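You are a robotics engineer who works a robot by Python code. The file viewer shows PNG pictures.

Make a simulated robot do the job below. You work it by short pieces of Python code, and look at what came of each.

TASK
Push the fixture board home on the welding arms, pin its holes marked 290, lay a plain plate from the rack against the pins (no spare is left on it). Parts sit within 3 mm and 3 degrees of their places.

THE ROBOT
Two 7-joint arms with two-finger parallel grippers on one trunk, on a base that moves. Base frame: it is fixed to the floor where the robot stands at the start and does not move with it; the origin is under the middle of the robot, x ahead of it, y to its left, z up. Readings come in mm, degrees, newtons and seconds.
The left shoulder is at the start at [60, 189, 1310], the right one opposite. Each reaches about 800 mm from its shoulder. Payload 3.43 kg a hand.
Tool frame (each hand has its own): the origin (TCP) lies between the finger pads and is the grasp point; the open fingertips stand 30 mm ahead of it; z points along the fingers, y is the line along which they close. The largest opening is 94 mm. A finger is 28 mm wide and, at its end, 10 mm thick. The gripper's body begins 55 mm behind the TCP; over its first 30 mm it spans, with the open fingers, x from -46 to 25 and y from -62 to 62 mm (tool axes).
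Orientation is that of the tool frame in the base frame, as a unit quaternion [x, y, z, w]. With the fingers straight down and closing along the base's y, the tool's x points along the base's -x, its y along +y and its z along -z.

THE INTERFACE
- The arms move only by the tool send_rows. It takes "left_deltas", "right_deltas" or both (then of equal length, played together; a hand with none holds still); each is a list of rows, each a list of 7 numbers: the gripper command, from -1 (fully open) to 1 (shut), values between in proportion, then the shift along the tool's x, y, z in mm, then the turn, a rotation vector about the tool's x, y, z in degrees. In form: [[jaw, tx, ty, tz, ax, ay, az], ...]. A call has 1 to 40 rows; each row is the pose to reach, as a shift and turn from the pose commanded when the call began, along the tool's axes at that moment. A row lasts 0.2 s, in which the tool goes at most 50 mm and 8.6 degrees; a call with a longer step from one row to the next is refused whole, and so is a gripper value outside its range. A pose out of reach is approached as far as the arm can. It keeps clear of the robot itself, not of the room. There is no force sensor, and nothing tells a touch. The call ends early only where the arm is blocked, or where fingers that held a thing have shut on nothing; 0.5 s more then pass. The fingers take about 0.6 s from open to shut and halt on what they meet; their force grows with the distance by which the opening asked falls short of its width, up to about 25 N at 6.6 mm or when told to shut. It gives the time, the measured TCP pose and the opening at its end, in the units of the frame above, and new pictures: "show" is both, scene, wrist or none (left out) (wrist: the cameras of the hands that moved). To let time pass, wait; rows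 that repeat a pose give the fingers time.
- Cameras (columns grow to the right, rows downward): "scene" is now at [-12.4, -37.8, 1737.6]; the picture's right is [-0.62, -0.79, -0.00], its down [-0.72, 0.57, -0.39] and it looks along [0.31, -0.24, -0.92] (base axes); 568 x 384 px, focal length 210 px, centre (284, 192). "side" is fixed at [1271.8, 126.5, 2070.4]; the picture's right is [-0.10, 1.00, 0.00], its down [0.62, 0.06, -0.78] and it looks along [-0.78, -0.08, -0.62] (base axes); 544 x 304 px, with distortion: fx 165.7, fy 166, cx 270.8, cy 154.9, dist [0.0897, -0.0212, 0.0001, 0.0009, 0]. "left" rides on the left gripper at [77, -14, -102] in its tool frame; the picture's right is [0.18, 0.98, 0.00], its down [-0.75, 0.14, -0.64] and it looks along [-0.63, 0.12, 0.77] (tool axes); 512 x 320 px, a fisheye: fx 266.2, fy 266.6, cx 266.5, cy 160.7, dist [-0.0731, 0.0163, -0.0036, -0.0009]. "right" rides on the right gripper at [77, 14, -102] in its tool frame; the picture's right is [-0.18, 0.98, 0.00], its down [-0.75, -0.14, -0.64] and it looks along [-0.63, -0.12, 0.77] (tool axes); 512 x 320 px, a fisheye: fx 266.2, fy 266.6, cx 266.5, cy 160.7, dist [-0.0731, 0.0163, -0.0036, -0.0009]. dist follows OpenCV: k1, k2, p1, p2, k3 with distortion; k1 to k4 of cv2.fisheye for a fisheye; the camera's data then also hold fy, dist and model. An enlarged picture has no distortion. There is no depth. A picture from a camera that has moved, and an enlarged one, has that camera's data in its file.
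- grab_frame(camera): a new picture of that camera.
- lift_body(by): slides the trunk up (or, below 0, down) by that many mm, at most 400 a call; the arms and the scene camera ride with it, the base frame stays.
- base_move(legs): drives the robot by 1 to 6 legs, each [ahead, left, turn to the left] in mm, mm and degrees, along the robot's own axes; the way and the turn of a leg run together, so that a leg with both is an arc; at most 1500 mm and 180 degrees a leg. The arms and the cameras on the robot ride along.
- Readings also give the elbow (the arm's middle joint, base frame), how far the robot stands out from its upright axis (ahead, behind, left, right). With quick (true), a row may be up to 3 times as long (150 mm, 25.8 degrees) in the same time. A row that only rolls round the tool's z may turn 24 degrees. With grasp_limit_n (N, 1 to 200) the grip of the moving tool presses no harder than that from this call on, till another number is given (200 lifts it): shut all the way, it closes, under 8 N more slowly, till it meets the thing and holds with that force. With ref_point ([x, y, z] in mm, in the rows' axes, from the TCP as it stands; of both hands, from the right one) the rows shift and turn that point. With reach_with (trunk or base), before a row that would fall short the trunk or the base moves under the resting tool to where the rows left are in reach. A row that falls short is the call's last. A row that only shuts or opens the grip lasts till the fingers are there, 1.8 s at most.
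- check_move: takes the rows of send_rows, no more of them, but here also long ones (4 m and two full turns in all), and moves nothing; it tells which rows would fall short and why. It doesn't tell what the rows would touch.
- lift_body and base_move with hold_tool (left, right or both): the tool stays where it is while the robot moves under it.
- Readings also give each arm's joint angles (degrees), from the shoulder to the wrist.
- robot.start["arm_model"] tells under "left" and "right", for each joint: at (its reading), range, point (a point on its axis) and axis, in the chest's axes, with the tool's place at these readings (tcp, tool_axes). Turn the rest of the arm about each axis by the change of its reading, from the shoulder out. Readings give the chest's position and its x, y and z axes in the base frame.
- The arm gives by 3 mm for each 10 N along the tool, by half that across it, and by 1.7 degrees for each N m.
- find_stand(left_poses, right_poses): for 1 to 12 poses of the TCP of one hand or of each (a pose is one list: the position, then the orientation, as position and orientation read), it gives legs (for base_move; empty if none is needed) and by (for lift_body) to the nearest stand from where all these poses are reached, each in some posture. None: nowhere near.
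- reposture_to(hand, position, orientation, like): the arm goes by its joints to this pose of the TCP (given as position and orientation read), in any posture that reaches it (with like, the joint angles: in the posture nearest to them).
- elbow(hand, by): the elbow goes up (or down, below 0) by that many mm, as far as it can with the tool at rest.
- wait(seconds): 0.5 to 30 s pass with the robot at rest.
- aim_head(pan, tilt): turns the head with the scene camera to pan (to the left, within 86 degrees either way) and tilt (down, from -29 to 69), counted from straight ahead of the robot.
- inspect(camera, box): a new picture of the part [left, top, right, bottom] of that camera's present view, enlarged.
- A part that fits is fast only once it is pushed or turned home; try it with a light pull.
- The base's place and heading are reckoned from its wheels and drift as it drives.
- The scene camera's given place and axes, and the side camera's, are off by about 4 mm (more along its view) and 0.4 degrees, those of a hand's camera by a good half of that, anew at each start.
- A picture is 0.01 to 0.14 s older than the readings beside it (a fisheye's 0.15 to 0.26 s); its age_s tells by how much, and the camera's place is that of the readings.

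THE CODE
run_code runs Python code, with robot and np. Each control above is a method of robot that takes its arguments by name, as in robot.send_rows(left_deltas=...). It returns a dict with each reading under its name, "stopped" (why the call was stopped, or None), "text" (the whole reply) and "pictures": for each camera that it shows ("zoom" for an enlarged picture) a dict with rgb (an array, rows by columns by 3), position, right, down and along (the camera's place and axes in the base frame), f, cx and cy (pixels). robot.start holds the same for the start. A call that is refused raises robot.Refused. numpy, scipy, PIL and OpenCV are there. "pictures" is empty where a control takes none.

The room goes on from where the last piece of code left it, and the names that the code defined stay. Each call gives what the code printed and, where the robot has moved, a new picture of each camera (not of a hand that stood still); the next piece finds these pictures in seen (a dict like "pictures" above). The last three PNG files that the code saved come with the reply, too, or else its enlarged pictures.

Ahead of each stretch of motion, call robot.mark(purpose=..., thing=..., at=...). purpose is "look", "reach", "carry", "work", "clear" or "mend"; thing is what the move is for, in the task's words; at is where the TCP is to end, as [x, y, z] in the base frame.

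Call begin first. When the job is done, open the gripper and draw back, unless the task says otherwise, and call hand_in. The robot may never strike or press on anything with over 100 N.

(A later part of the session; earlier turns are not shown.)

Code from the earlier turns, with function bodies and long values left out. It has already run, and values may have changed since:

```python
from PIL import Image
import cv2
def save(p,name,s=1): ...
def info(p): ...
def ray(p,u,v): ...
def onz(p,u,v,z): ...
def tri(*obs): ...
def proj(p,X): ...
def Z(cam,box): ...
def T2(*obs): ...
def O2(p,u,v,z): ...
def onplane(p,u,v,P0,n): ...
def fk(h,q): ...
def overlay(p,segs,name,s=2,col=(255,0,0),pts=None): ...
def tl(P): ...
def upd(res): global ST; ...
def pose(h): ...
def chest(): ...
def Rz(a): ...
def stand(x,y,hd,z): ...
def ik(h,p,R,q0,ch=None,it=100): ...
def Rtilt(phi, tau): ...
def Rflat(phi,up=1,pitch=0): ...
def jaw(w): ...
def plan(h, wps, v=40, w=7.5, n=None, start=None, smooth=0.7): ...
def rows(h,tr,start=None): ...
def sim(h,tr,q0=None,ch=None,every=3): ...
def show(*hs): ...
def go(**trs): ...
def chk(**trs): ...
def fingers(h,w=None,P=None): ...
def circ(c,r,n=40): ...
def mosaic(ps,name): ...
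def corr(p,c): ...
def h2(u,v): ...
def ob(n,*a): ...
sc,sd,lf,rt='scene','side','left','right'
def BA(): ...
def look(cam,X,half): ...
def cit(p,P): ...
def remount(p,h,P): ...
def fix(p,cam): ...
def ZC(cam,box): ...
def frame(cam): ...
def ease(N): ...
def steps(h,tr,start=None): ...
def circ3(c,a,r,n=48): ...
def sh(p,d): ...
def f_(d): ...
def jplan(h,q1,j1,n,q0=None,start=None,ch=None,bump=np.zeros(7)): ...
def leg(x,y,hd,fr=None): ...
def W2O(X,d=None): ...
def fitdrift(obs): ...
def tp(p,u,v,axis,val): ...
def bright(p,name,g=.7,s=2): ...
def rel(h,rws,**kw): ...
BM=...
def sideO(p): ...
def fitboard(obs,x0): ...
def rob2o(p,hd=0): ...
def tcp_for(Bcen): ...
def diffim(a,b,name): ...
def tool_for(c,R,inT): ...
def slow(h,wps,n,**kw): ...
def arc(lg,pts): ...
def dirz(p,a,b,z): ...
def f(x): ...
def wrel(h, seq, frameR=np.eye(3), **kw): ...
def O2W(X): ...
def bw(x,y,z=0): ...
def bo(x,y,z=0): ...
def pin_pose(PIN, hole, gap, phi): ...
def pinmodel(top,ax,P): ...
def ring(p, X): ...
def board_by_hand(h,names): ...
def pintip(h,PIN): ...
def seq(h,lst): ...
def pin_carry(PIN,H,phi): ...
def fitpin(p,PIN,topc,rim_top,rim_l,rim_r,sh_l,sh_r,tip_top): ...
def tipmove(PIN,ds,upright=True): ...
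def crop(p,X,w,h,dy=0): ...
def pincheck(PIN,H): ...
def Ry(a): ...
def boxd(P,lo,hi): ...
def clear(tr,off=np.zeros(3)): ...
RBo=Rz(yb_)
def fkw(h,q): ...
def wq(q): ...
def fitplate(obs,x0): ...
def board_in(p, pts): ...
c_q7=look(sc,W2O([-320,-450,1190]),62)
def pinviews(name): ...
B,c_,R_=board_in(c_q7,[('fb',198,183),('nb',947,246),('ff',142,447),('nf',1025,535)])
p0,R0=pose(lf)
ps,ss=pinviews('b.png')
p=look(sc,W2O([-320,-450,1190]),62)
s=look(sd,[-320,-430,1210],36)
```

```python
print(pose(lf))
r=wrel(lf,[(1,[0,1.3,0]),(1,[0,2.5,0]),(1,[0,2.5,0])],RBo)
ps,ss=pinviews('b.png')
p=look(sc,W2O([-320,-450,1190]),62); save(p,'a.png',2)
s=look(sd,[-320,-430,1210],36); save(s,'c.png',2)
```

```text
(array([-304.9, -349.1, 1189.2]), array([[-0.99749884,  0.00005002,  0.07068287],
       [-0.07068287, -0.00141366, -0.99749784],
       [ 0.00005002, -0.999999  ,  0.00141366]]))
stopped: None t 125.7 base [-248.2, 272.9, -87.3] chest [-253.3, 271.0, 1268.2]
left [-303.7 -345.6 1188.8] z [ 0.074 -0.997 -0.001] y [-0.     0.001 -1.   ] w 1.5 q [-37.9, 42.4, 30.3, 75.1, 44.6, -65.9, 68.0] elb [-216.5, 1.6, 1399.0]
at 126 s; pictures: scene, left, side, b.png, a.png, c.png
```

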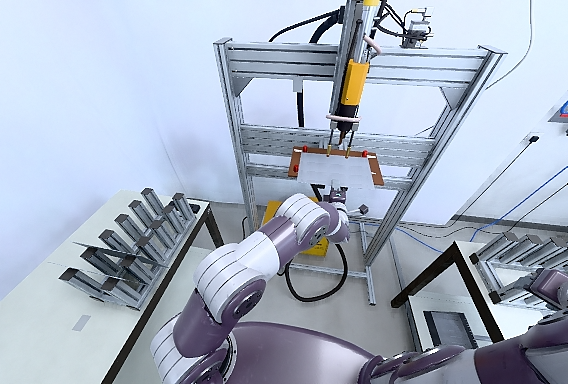

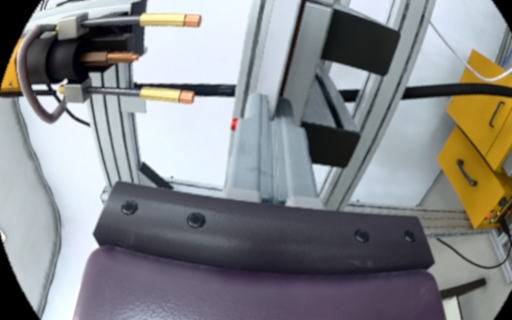

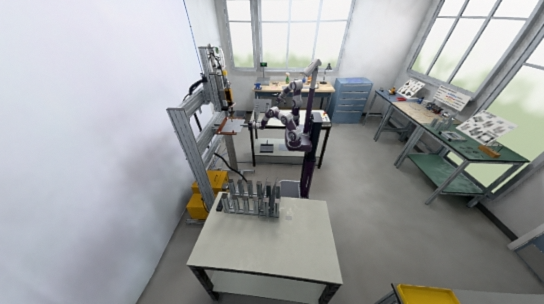

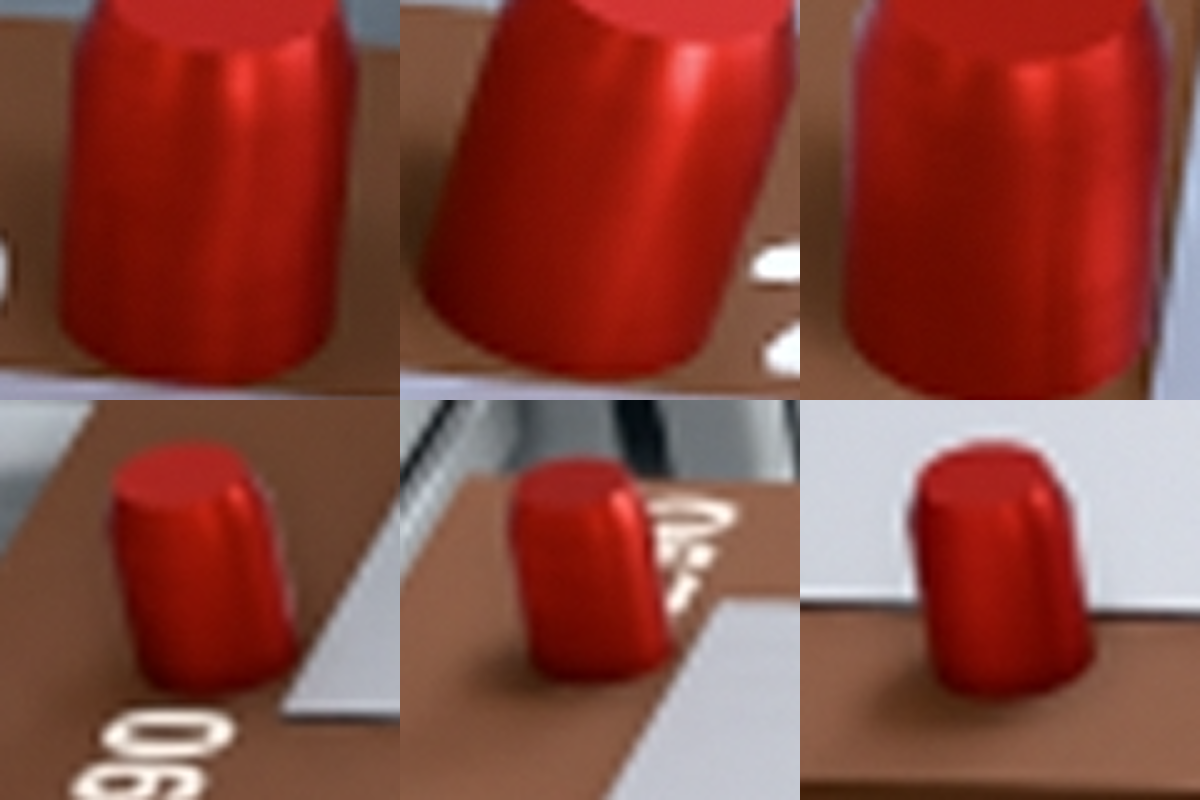

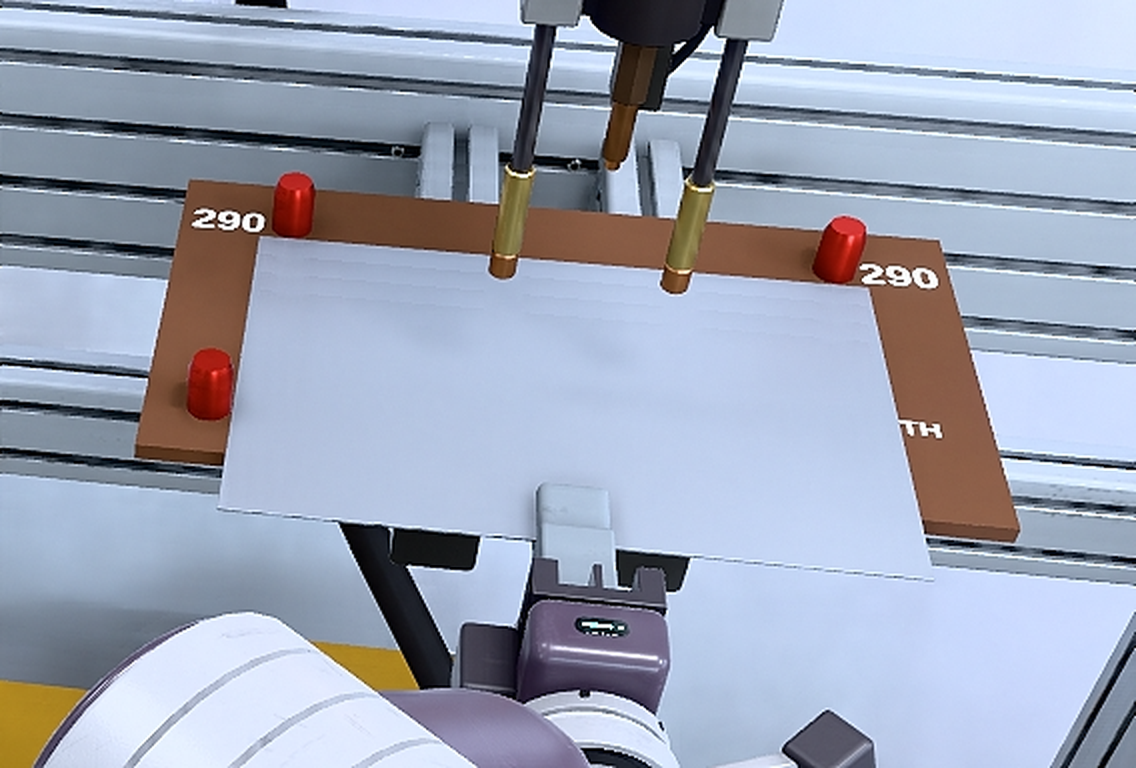

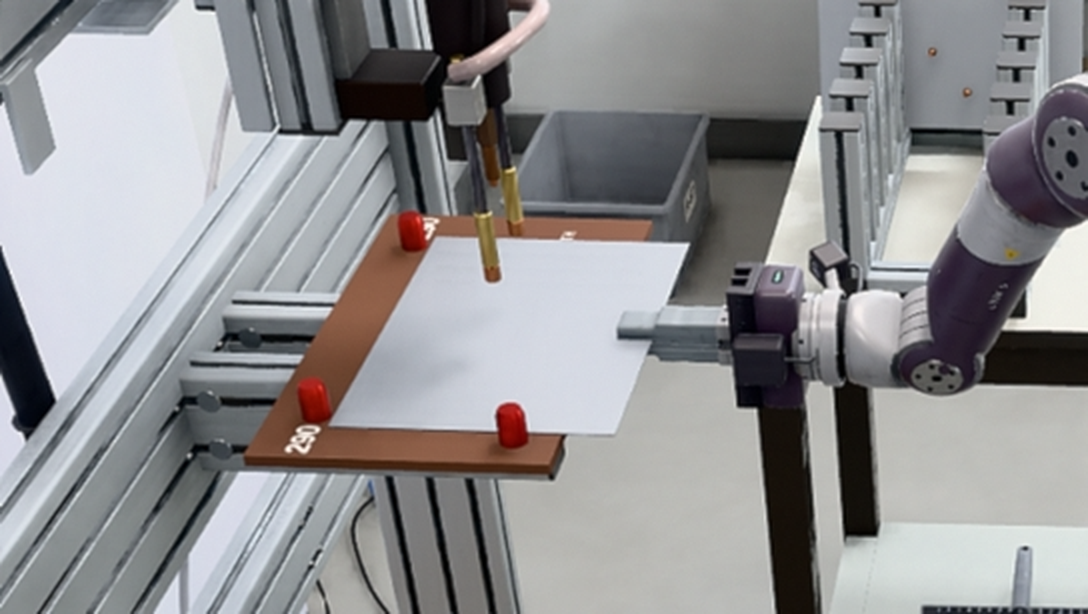

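```python
B,c,R=board_in(p,[('fb',189,180),('nb',938,241),('ff',135,444),('nf',1018,529)])
for n,(u,v) in dict(bp=(259,236),bm=(868,289),fp=(219,508),fm=(932,579)).items(): print(n,B(u,v))
for n,(u,v) in dict(b=(295,183),a=(848,227),c=(212,361)).items(): print('pin',n,B(u,v,25.5))
# rectified top views about each pin at plate-top height
def rect(pp,f3,cx,cy,half=22,z=1.5,n=400):
    xs=np.linspace(cx+half,cx-half,n);ys=np.linspace(cy-half,cy+half,n)
    X,Y=np.meshgrid(xs,ys);o=np.array(f3(0,0,z));ex=np.array(f3(1,0,z))-o;ey=np.array(f3(0,1,z))-o
    P=o+X.reshape(-1,1)*ex+Y.reshape(-1,1)*ey
    uv=proj(pp,P).astype(np.float32).reshape(n,n,2)
    return cv2.remap(pp['rgb'],uv[...,0],uv[...,1],cv2.INTER_CUBIC)
def rectviews(name,ps,ss):
    top=np.hstack([rect(q,bo,*BM[n]) for q,n in zip(ps,('290b','290a','290c'))])
    bot=np.hstack([rect(q,bw,*BM[n]) for q,n in zip(ss,('290b','290a','290c'))])
    Image.fromarray(np.vstack([top,bot])).save(name)
rectviews('b.png',ps,ss)
```

```text
board [-293.05 -494.04    4.15   -1.86] rms 0.52
bp [145.  -58.4   1.5]
bm [-144.9  -56.8    1.5]
fp [144.  142.    1.5]
fm [-144.   142.4    1.5]
pin b [129.9 -70.4  25.5]
pin a [-131.   -71.    25.5]
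pin c [155.1  74.5  25.5]
at 126 s; pictures: b.png
```

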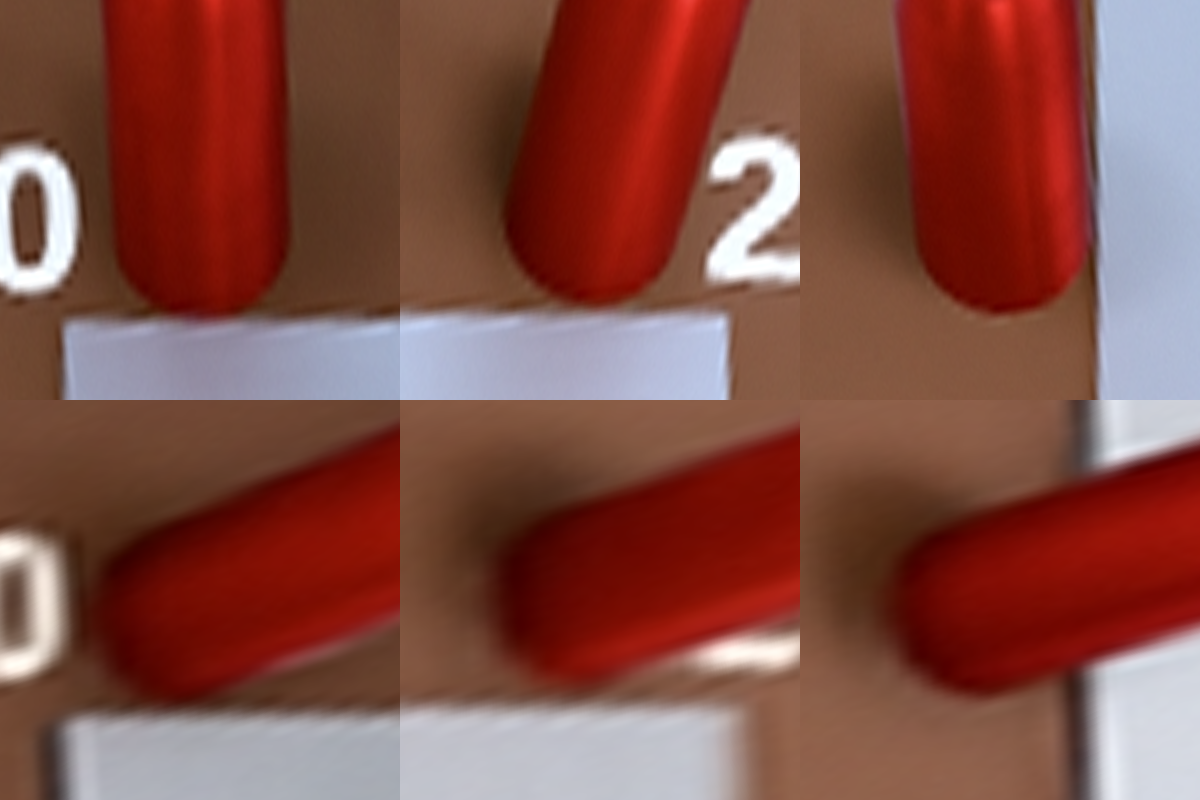

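```python
p0,R0=pose(lf)
robot.mark(purpose='mend',thing='plain plate',at=[float(x) for x in p0+RBo@np.array([0.2,-1.6,0])])
r=wrel(lf,[(1,[0.1,-0.6,0],[0,0,0.05]),(1,[0.15,-1.2,0],[0,0,0.1]),(1,[0.2,-1.6,0],[0,0,0.12])],RBo)
ps,ss=pinviews('b.png')
rectviews('c.png',ps,ss)
p=look(sc,W2O([-320,-450,1190]),62); save(p,'a.png',2)
```

```text
stopped: None t 126.5 base [-248.2, 272.9, -87.3] chest [-253.7, 271.9, 1268.4]
left [-302.9 -347.1 1188.6] z [ 0.081 -0.997 -0.001] y [ 0.001  0.001 -1.   ] w 1.5 q [-37.9, 42.7, 30.0, 74.7, 45.0, -65.7, 67.7] elb [-217.9, -1.2, 1398.8]
at 127 s; pictures: scene, side, b.png, c.png, a.png
```

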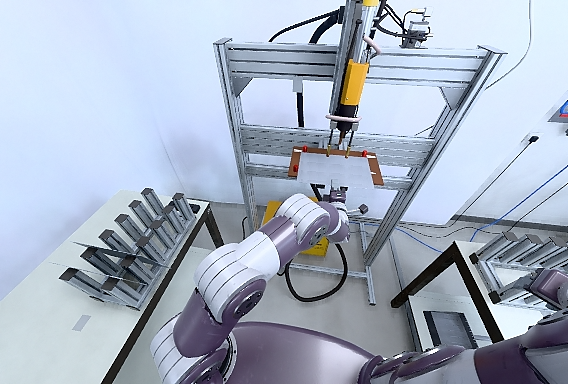

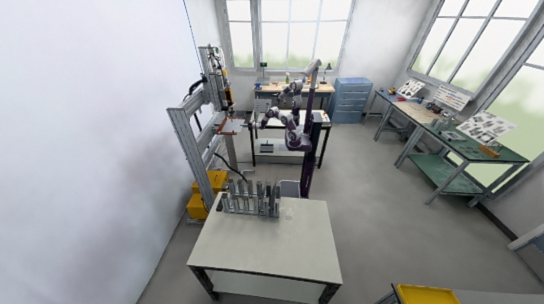

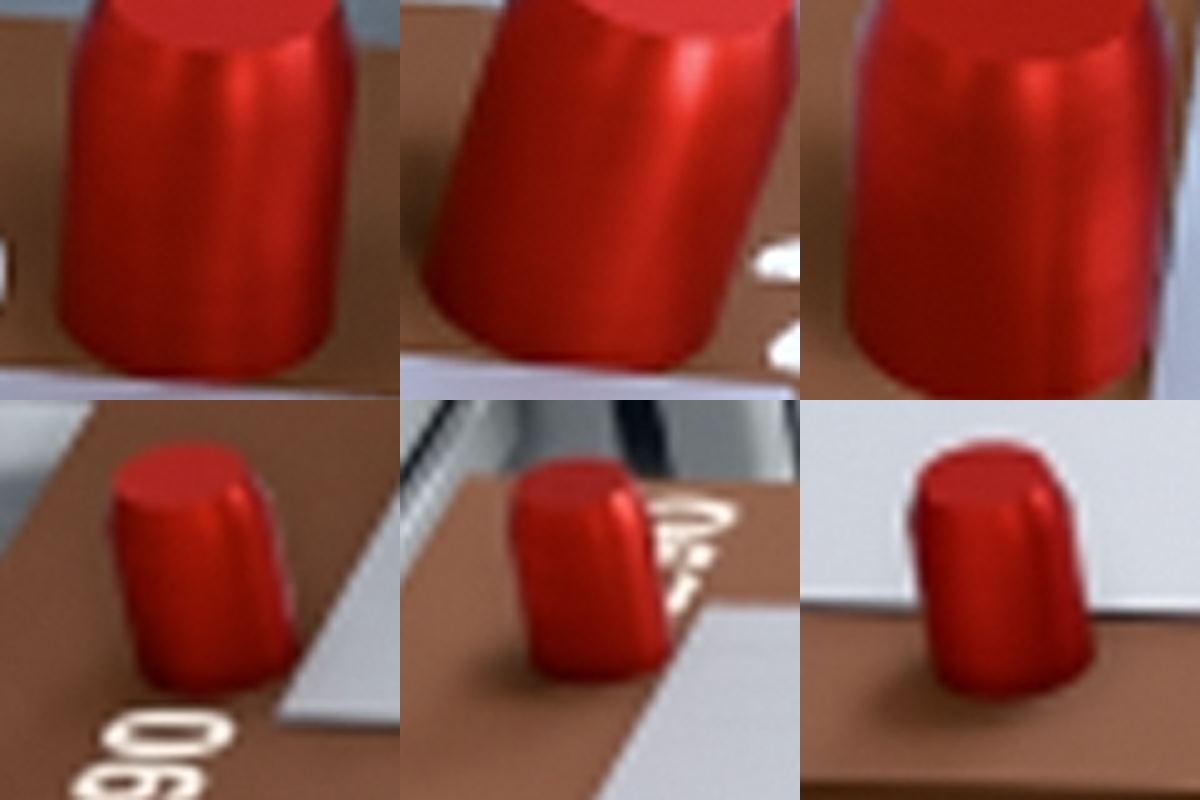

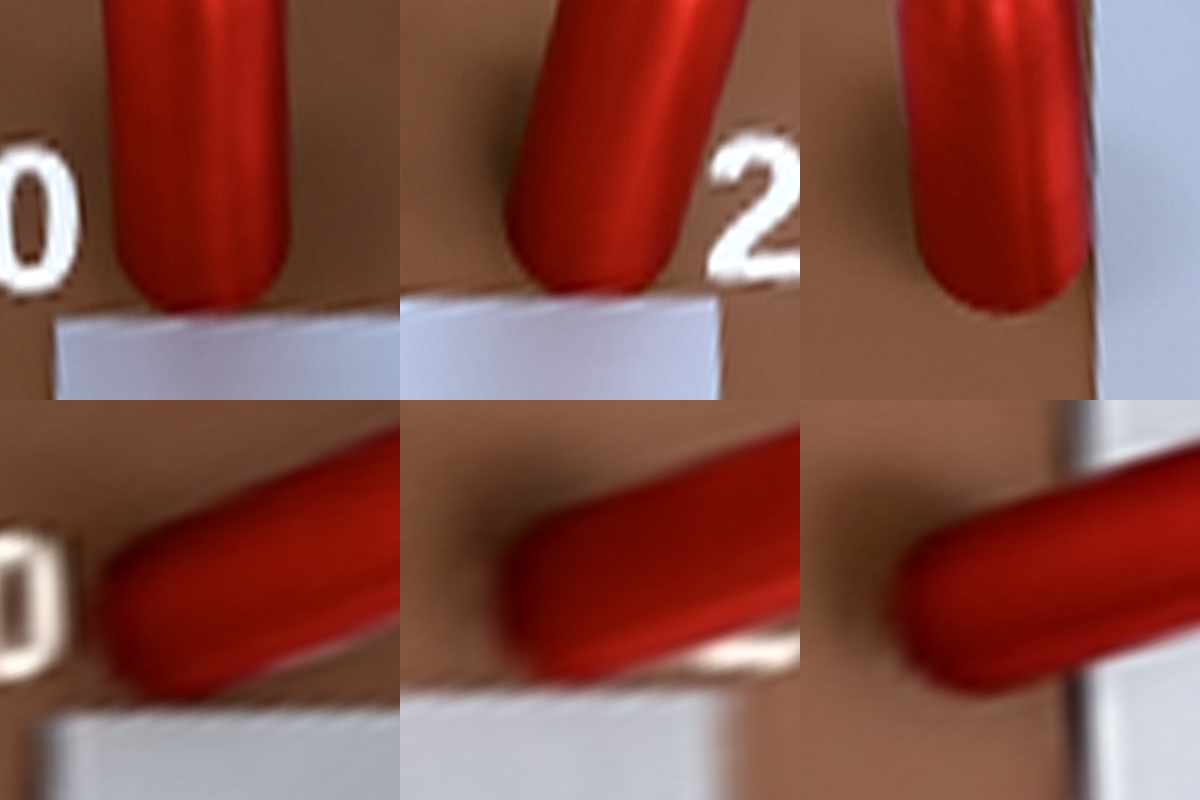

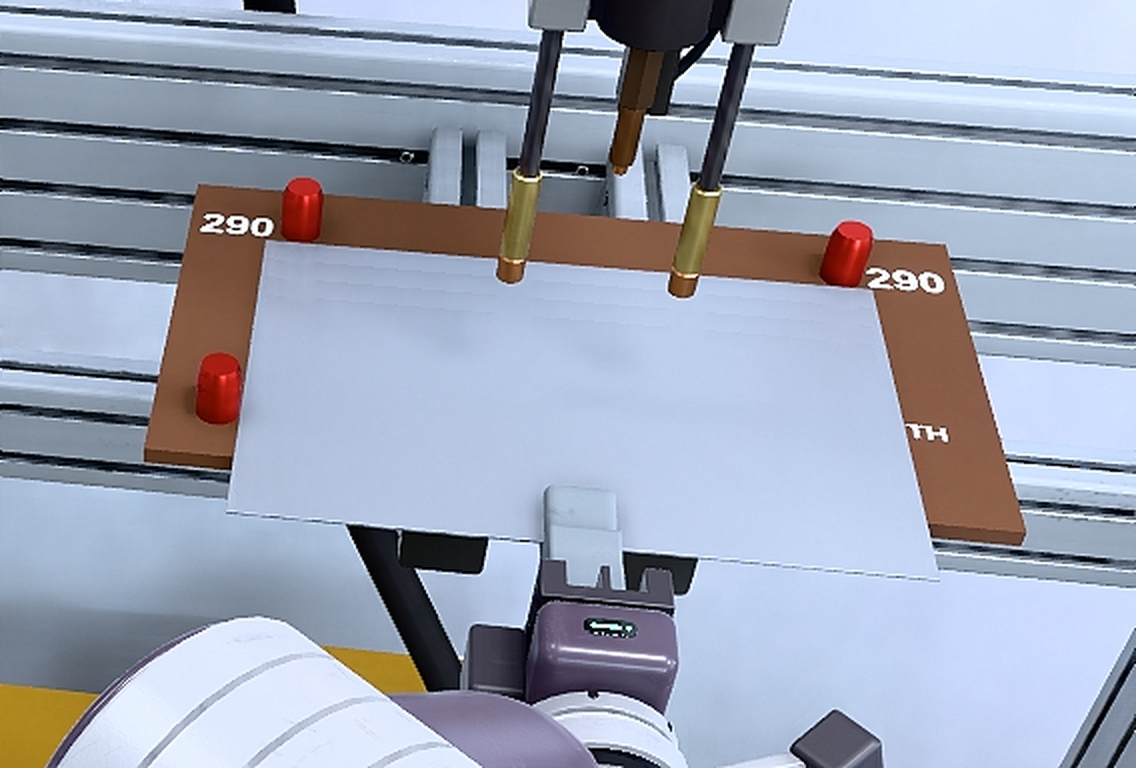

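```python
p0,R0=pose(lf)
robot.mark(purpose='clear',thing='plain plate',at=[float(x) for x in p0+RBo@np.array([0,110,0])])
r=wrel(lf,[(jaw(26),[0,0,0])],RBo)
ps,ss=pinviews('b.png')
rectviews('c.png',ps,ss)
s=look(sd,[-320,-430,1210],36); save(s,'a.png',2)
p,R=pose(lf)
rw=[[jaw(26),*(R.T@RBo@np.array([0,d,0])),0,0,0] for d in (6,18,36,58,80,98,110)]
print(robot.check_move(left_deltas=[[float(x) for x in q] for q in rw])['text'])
```

```text
stopped: None t 127.1 base [-248.2, 272.9, -87.3] chest [-253.6, 270.6, 1267.6]
left [-301.9 -347.8 1188.7] z [ 0.081 -0.997 -0.001] y [ 0.001  0.001 -1.   ] w 26.5 q [-37.7, 42.7, 30.1, 74.7, 44.8, -65.7, 67.7] elb [-217.9, -1.2, 1398.8]
every row is in reach
at 127 s; pictures: scene, left, side, b.png, c.png, a.png
```

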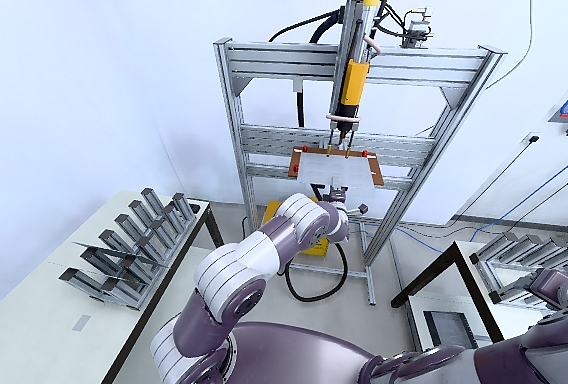

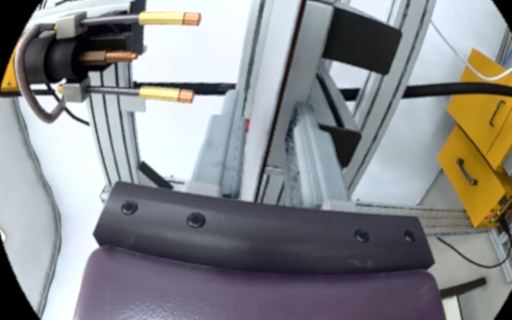

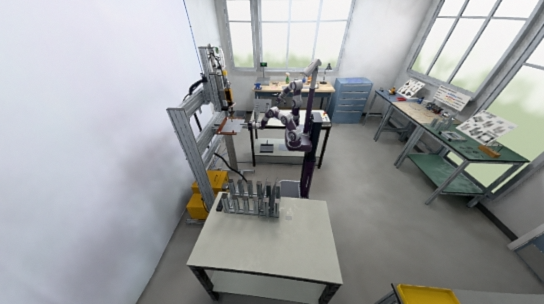

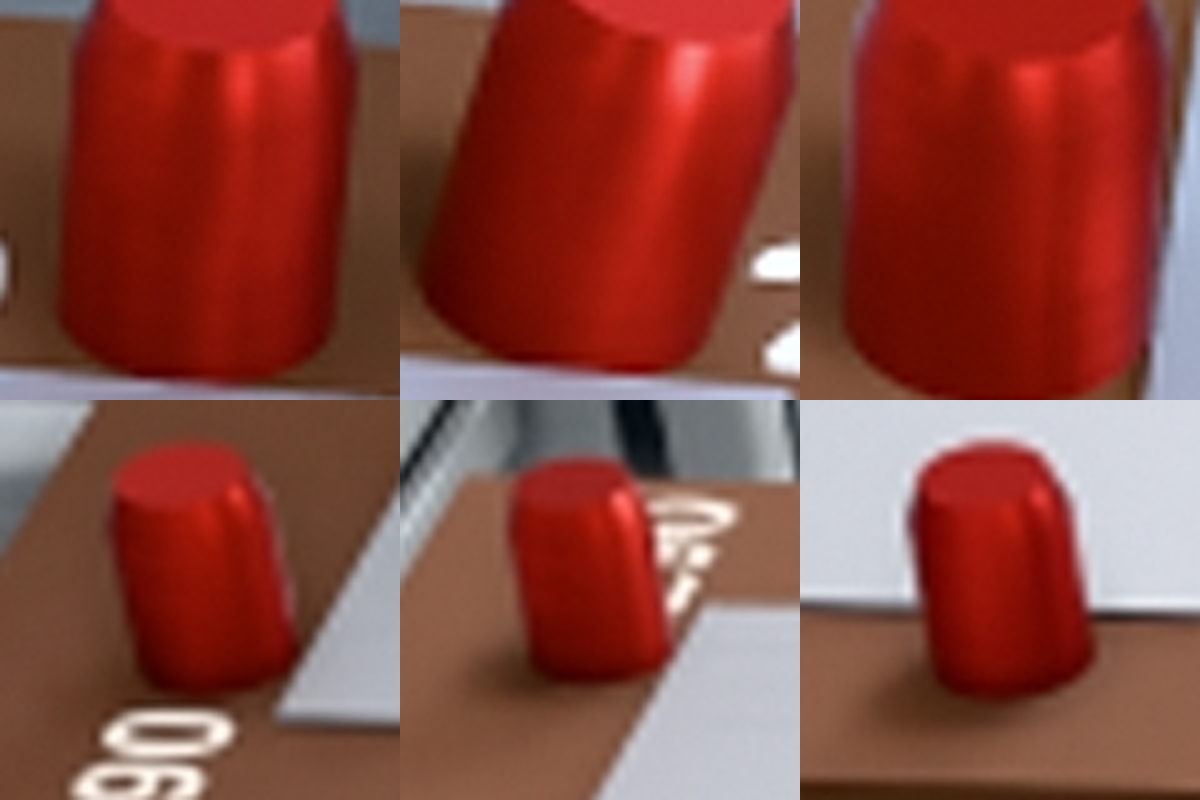

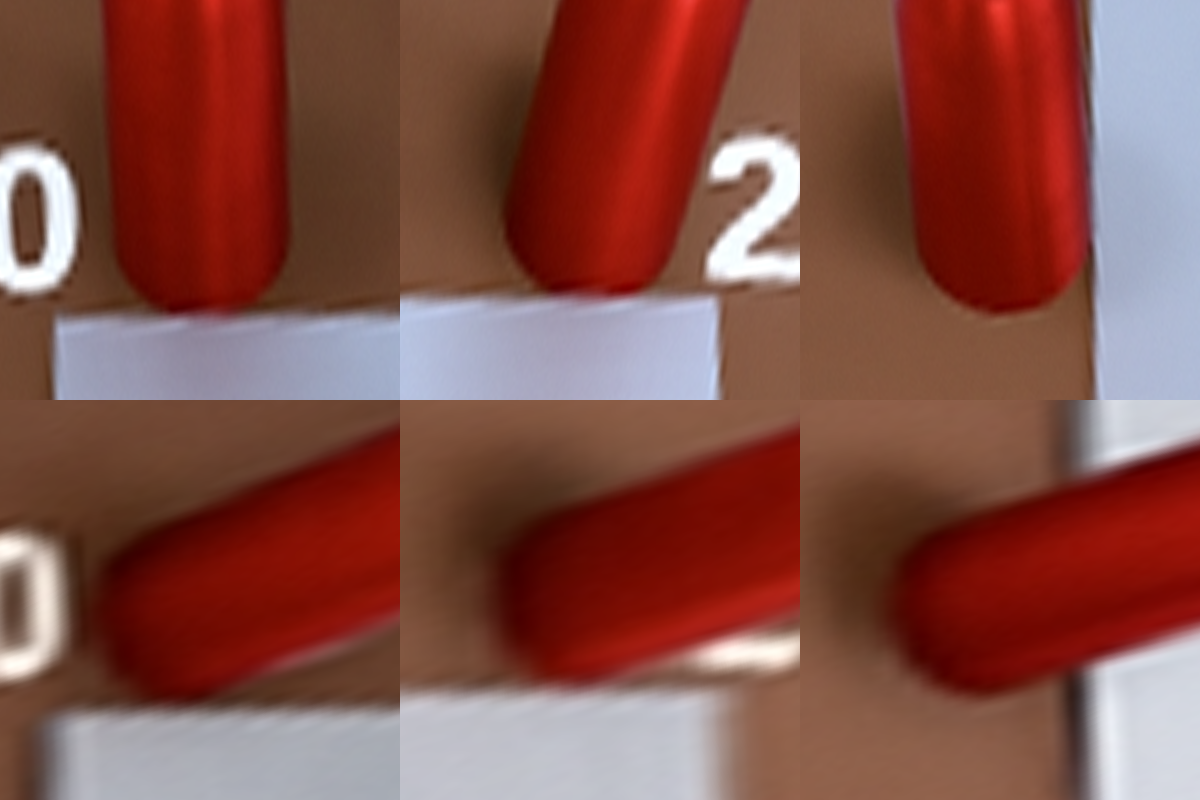

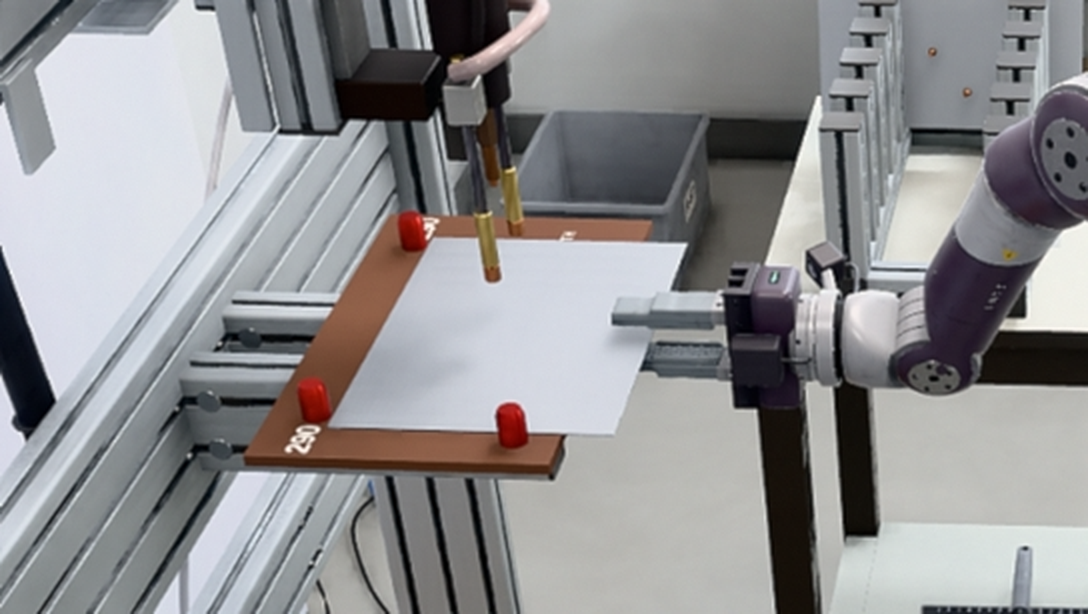

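```python
r=wrel(lf,[(jaw(w),[0,d,0]) for w,d in ((26,6),(26,18),(26,36),(40,58),(60,80),(80,98),(90,110))],RBo)
ps,ss=pinviews('b0.png')
rectviews('c.png',ps,ss)
s=look(sd,[-320,-430,1210],36); save(s,'a.png',2)
p=look(sc,W2O([-320,-450,1190]),62); save(p,'b.png',2)
```

```text
stopped: None t 129.1 base [-248.2, 272.9, -87.3] chest [-253.9, 271.0, 1267.1]
left [-309.8 -237.7 1186.6] z [ 0.079 -0.997  0.002] y [ 0.003 -0.001 -1.   ] w 90.4 q [-48.8, 32.0, 35.3, 93.7, 52.5, -78.3, 74.9] elb [-237.5, 50.7, 1433.0]
at 129 s; pictures: scene, left, side, c.png, a.png, b.png
```

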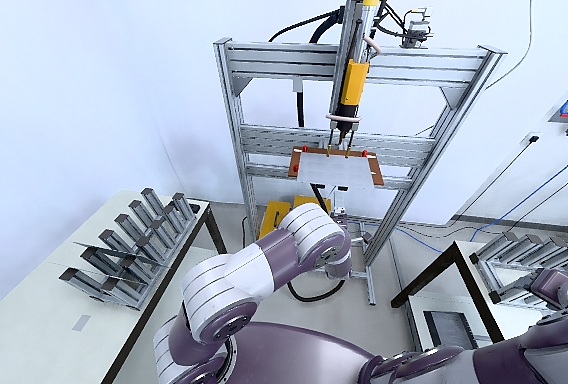

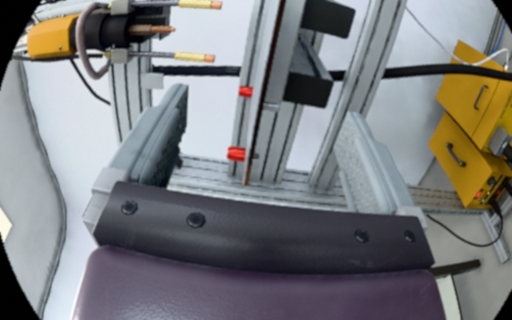

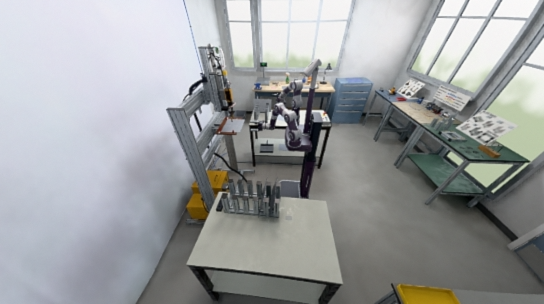

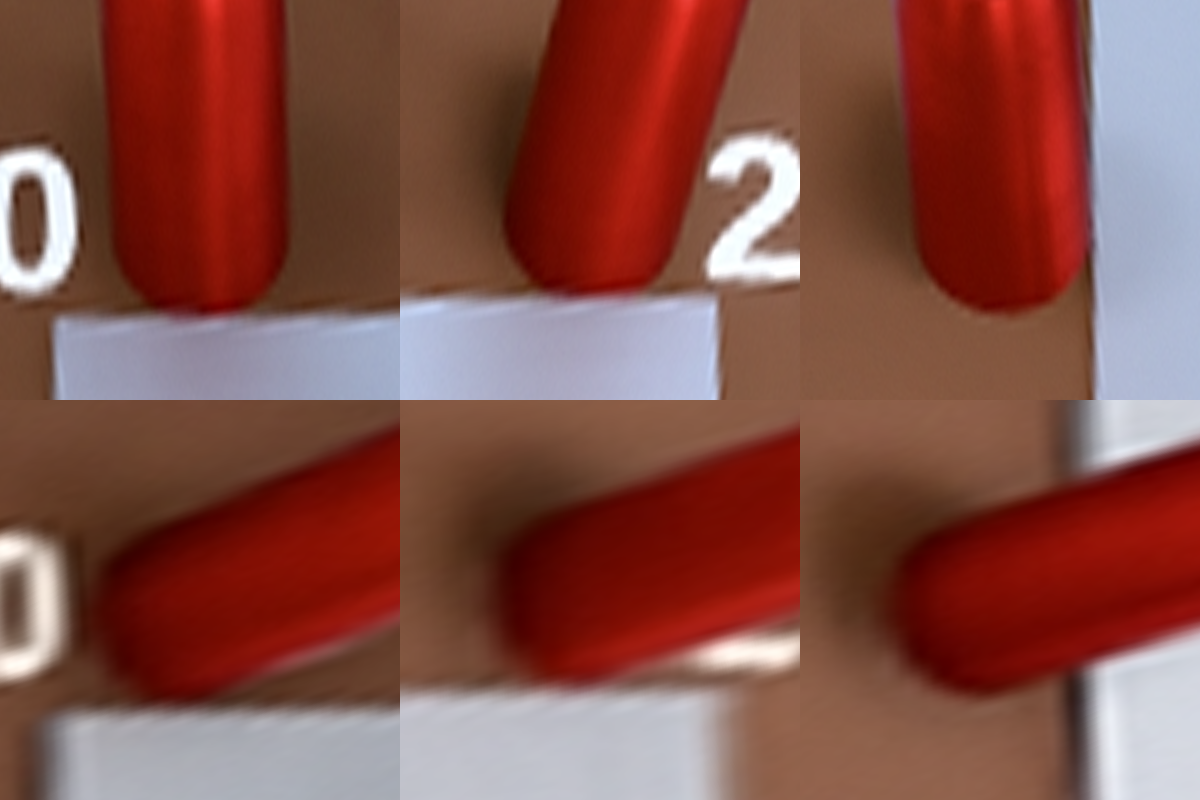

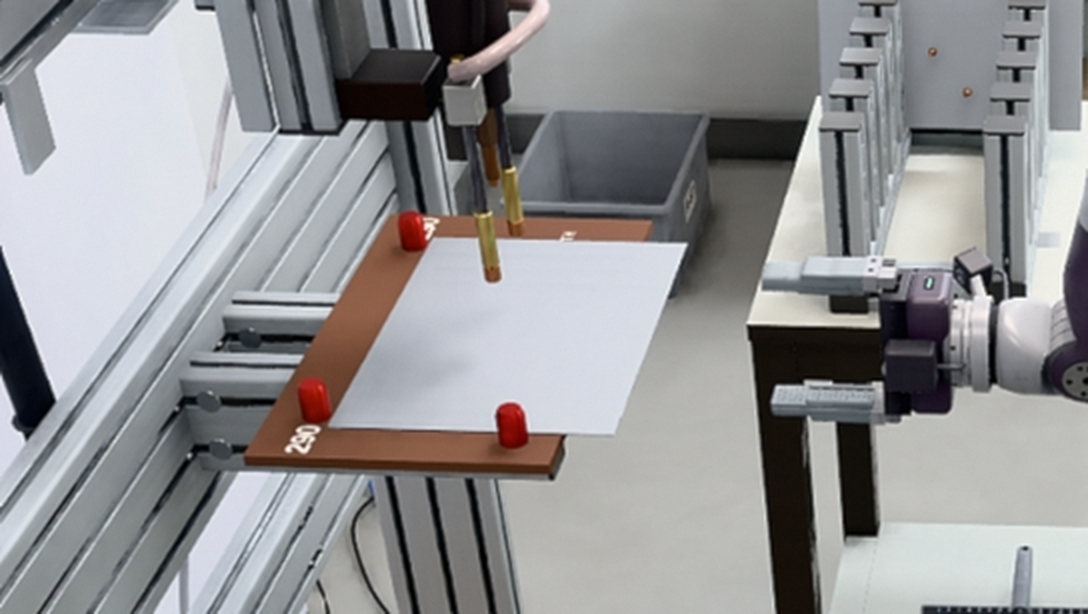

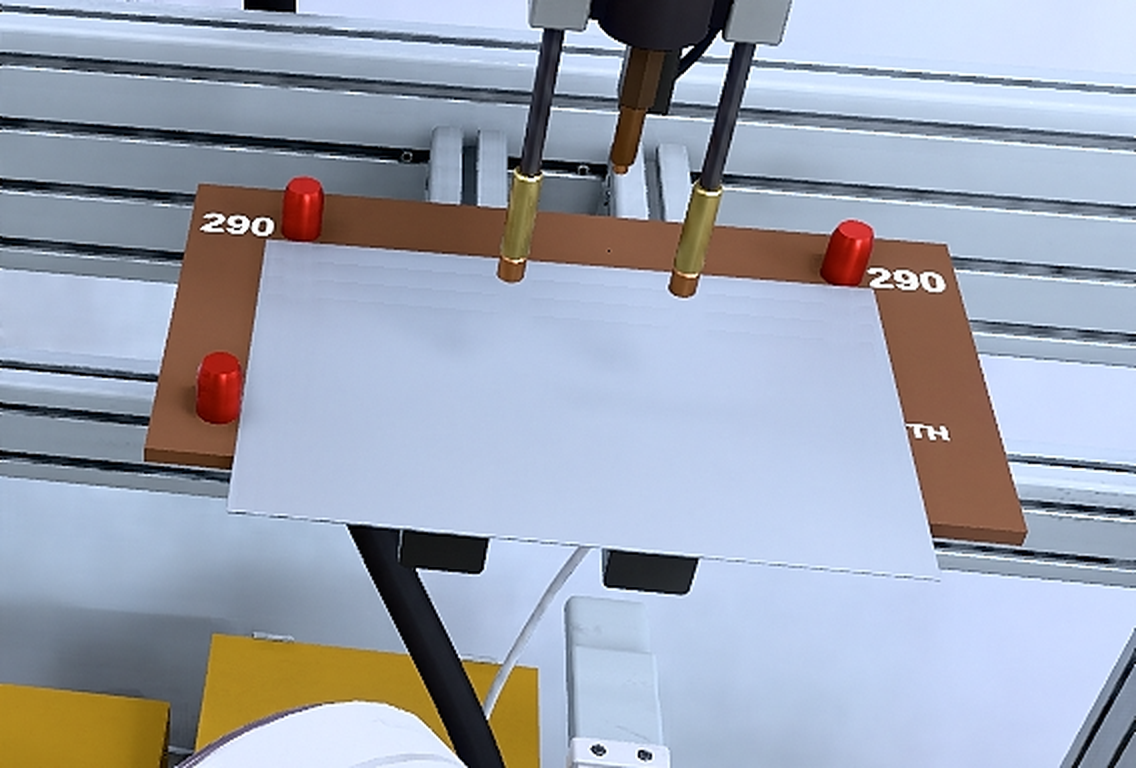

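```python
B,c,R=board_in(p,[('fb',198,183),('nb',947,245),('ff',144,448),('nf',1027,533)])
for n,(u,v) in dict(bp=(266,239),bm=(874,290),fp=(228,511),fm=(940,579)).items(): print(n,B(u,v))
for n,(u,v) in dict(b=(304,187),a=(856,231),c=(221,364)).items(): print('pin',n,B(u,v,25.5))
z=ZC('left',[170,0,400,180]); save(z,'a.png',2)
z=ZC('side',[185,160,345,250]); save(z,'b.png',2)
z=ZC('side',[220,70,360,170]); save(z,'c.png',2)
```

```text
board [-293.21 -492.51    4.11   -0.7 ] rms 0.62
bp [146.1 -59.    1.5]
bm [-143.8  -59.     1.5]
fp [144.  141.7   1.5]
fm [-143.9  140.3    1.5]
pin b [130.  -70.3  25.5]
pin a [-130.6  -70.9   25.5]
pin c [155.1  74.1  25.5]
at 129 s; pictures: a.png, b.png, c.png
```

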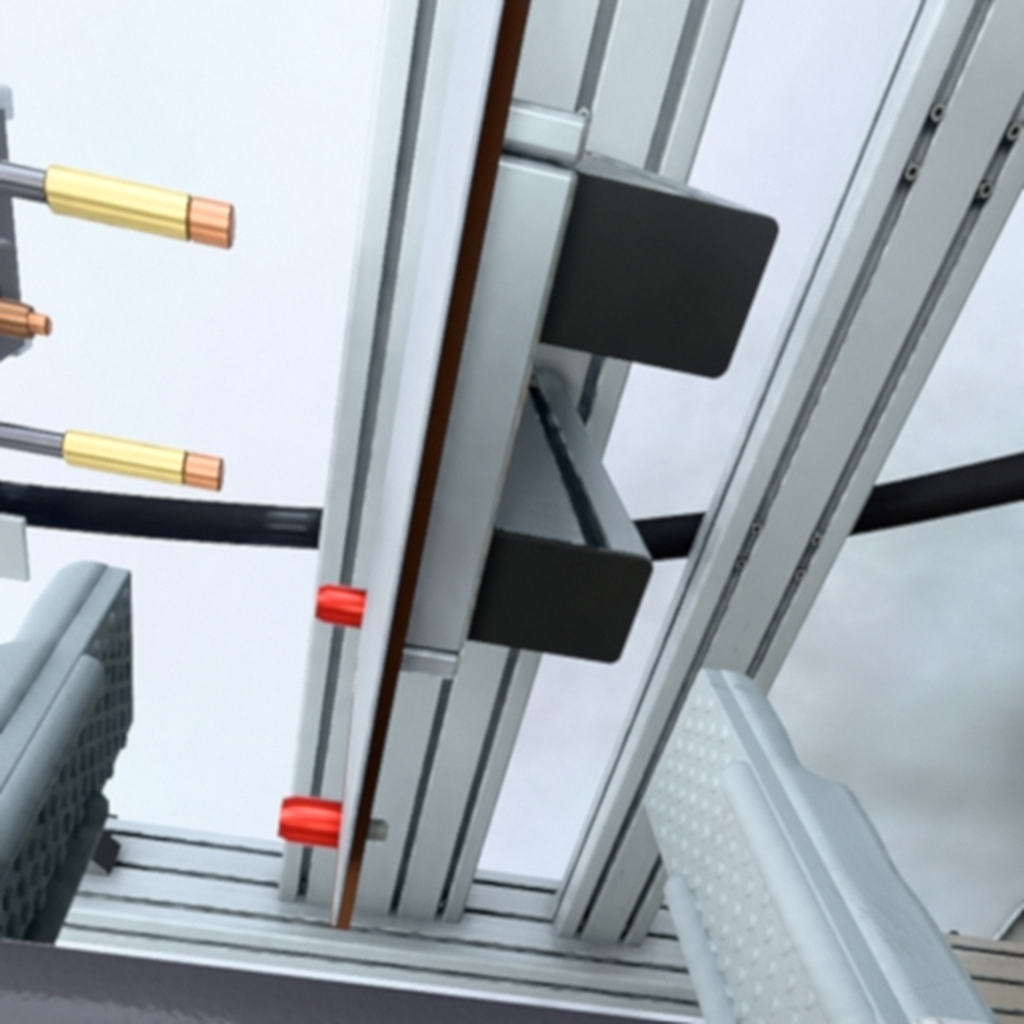

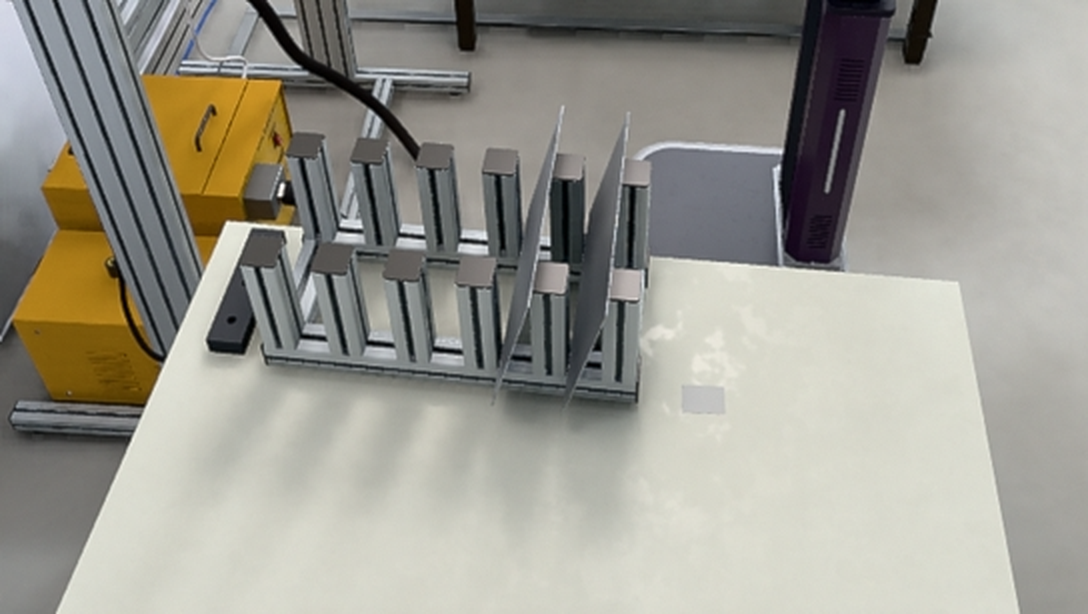

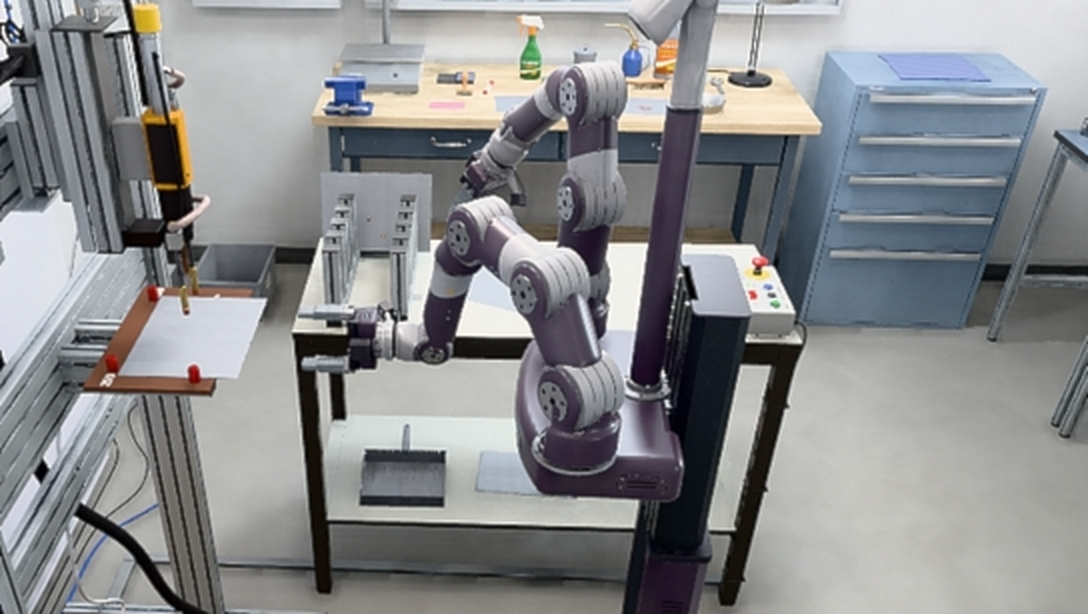

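Request:
hand_in()

```text
Handed in.
```

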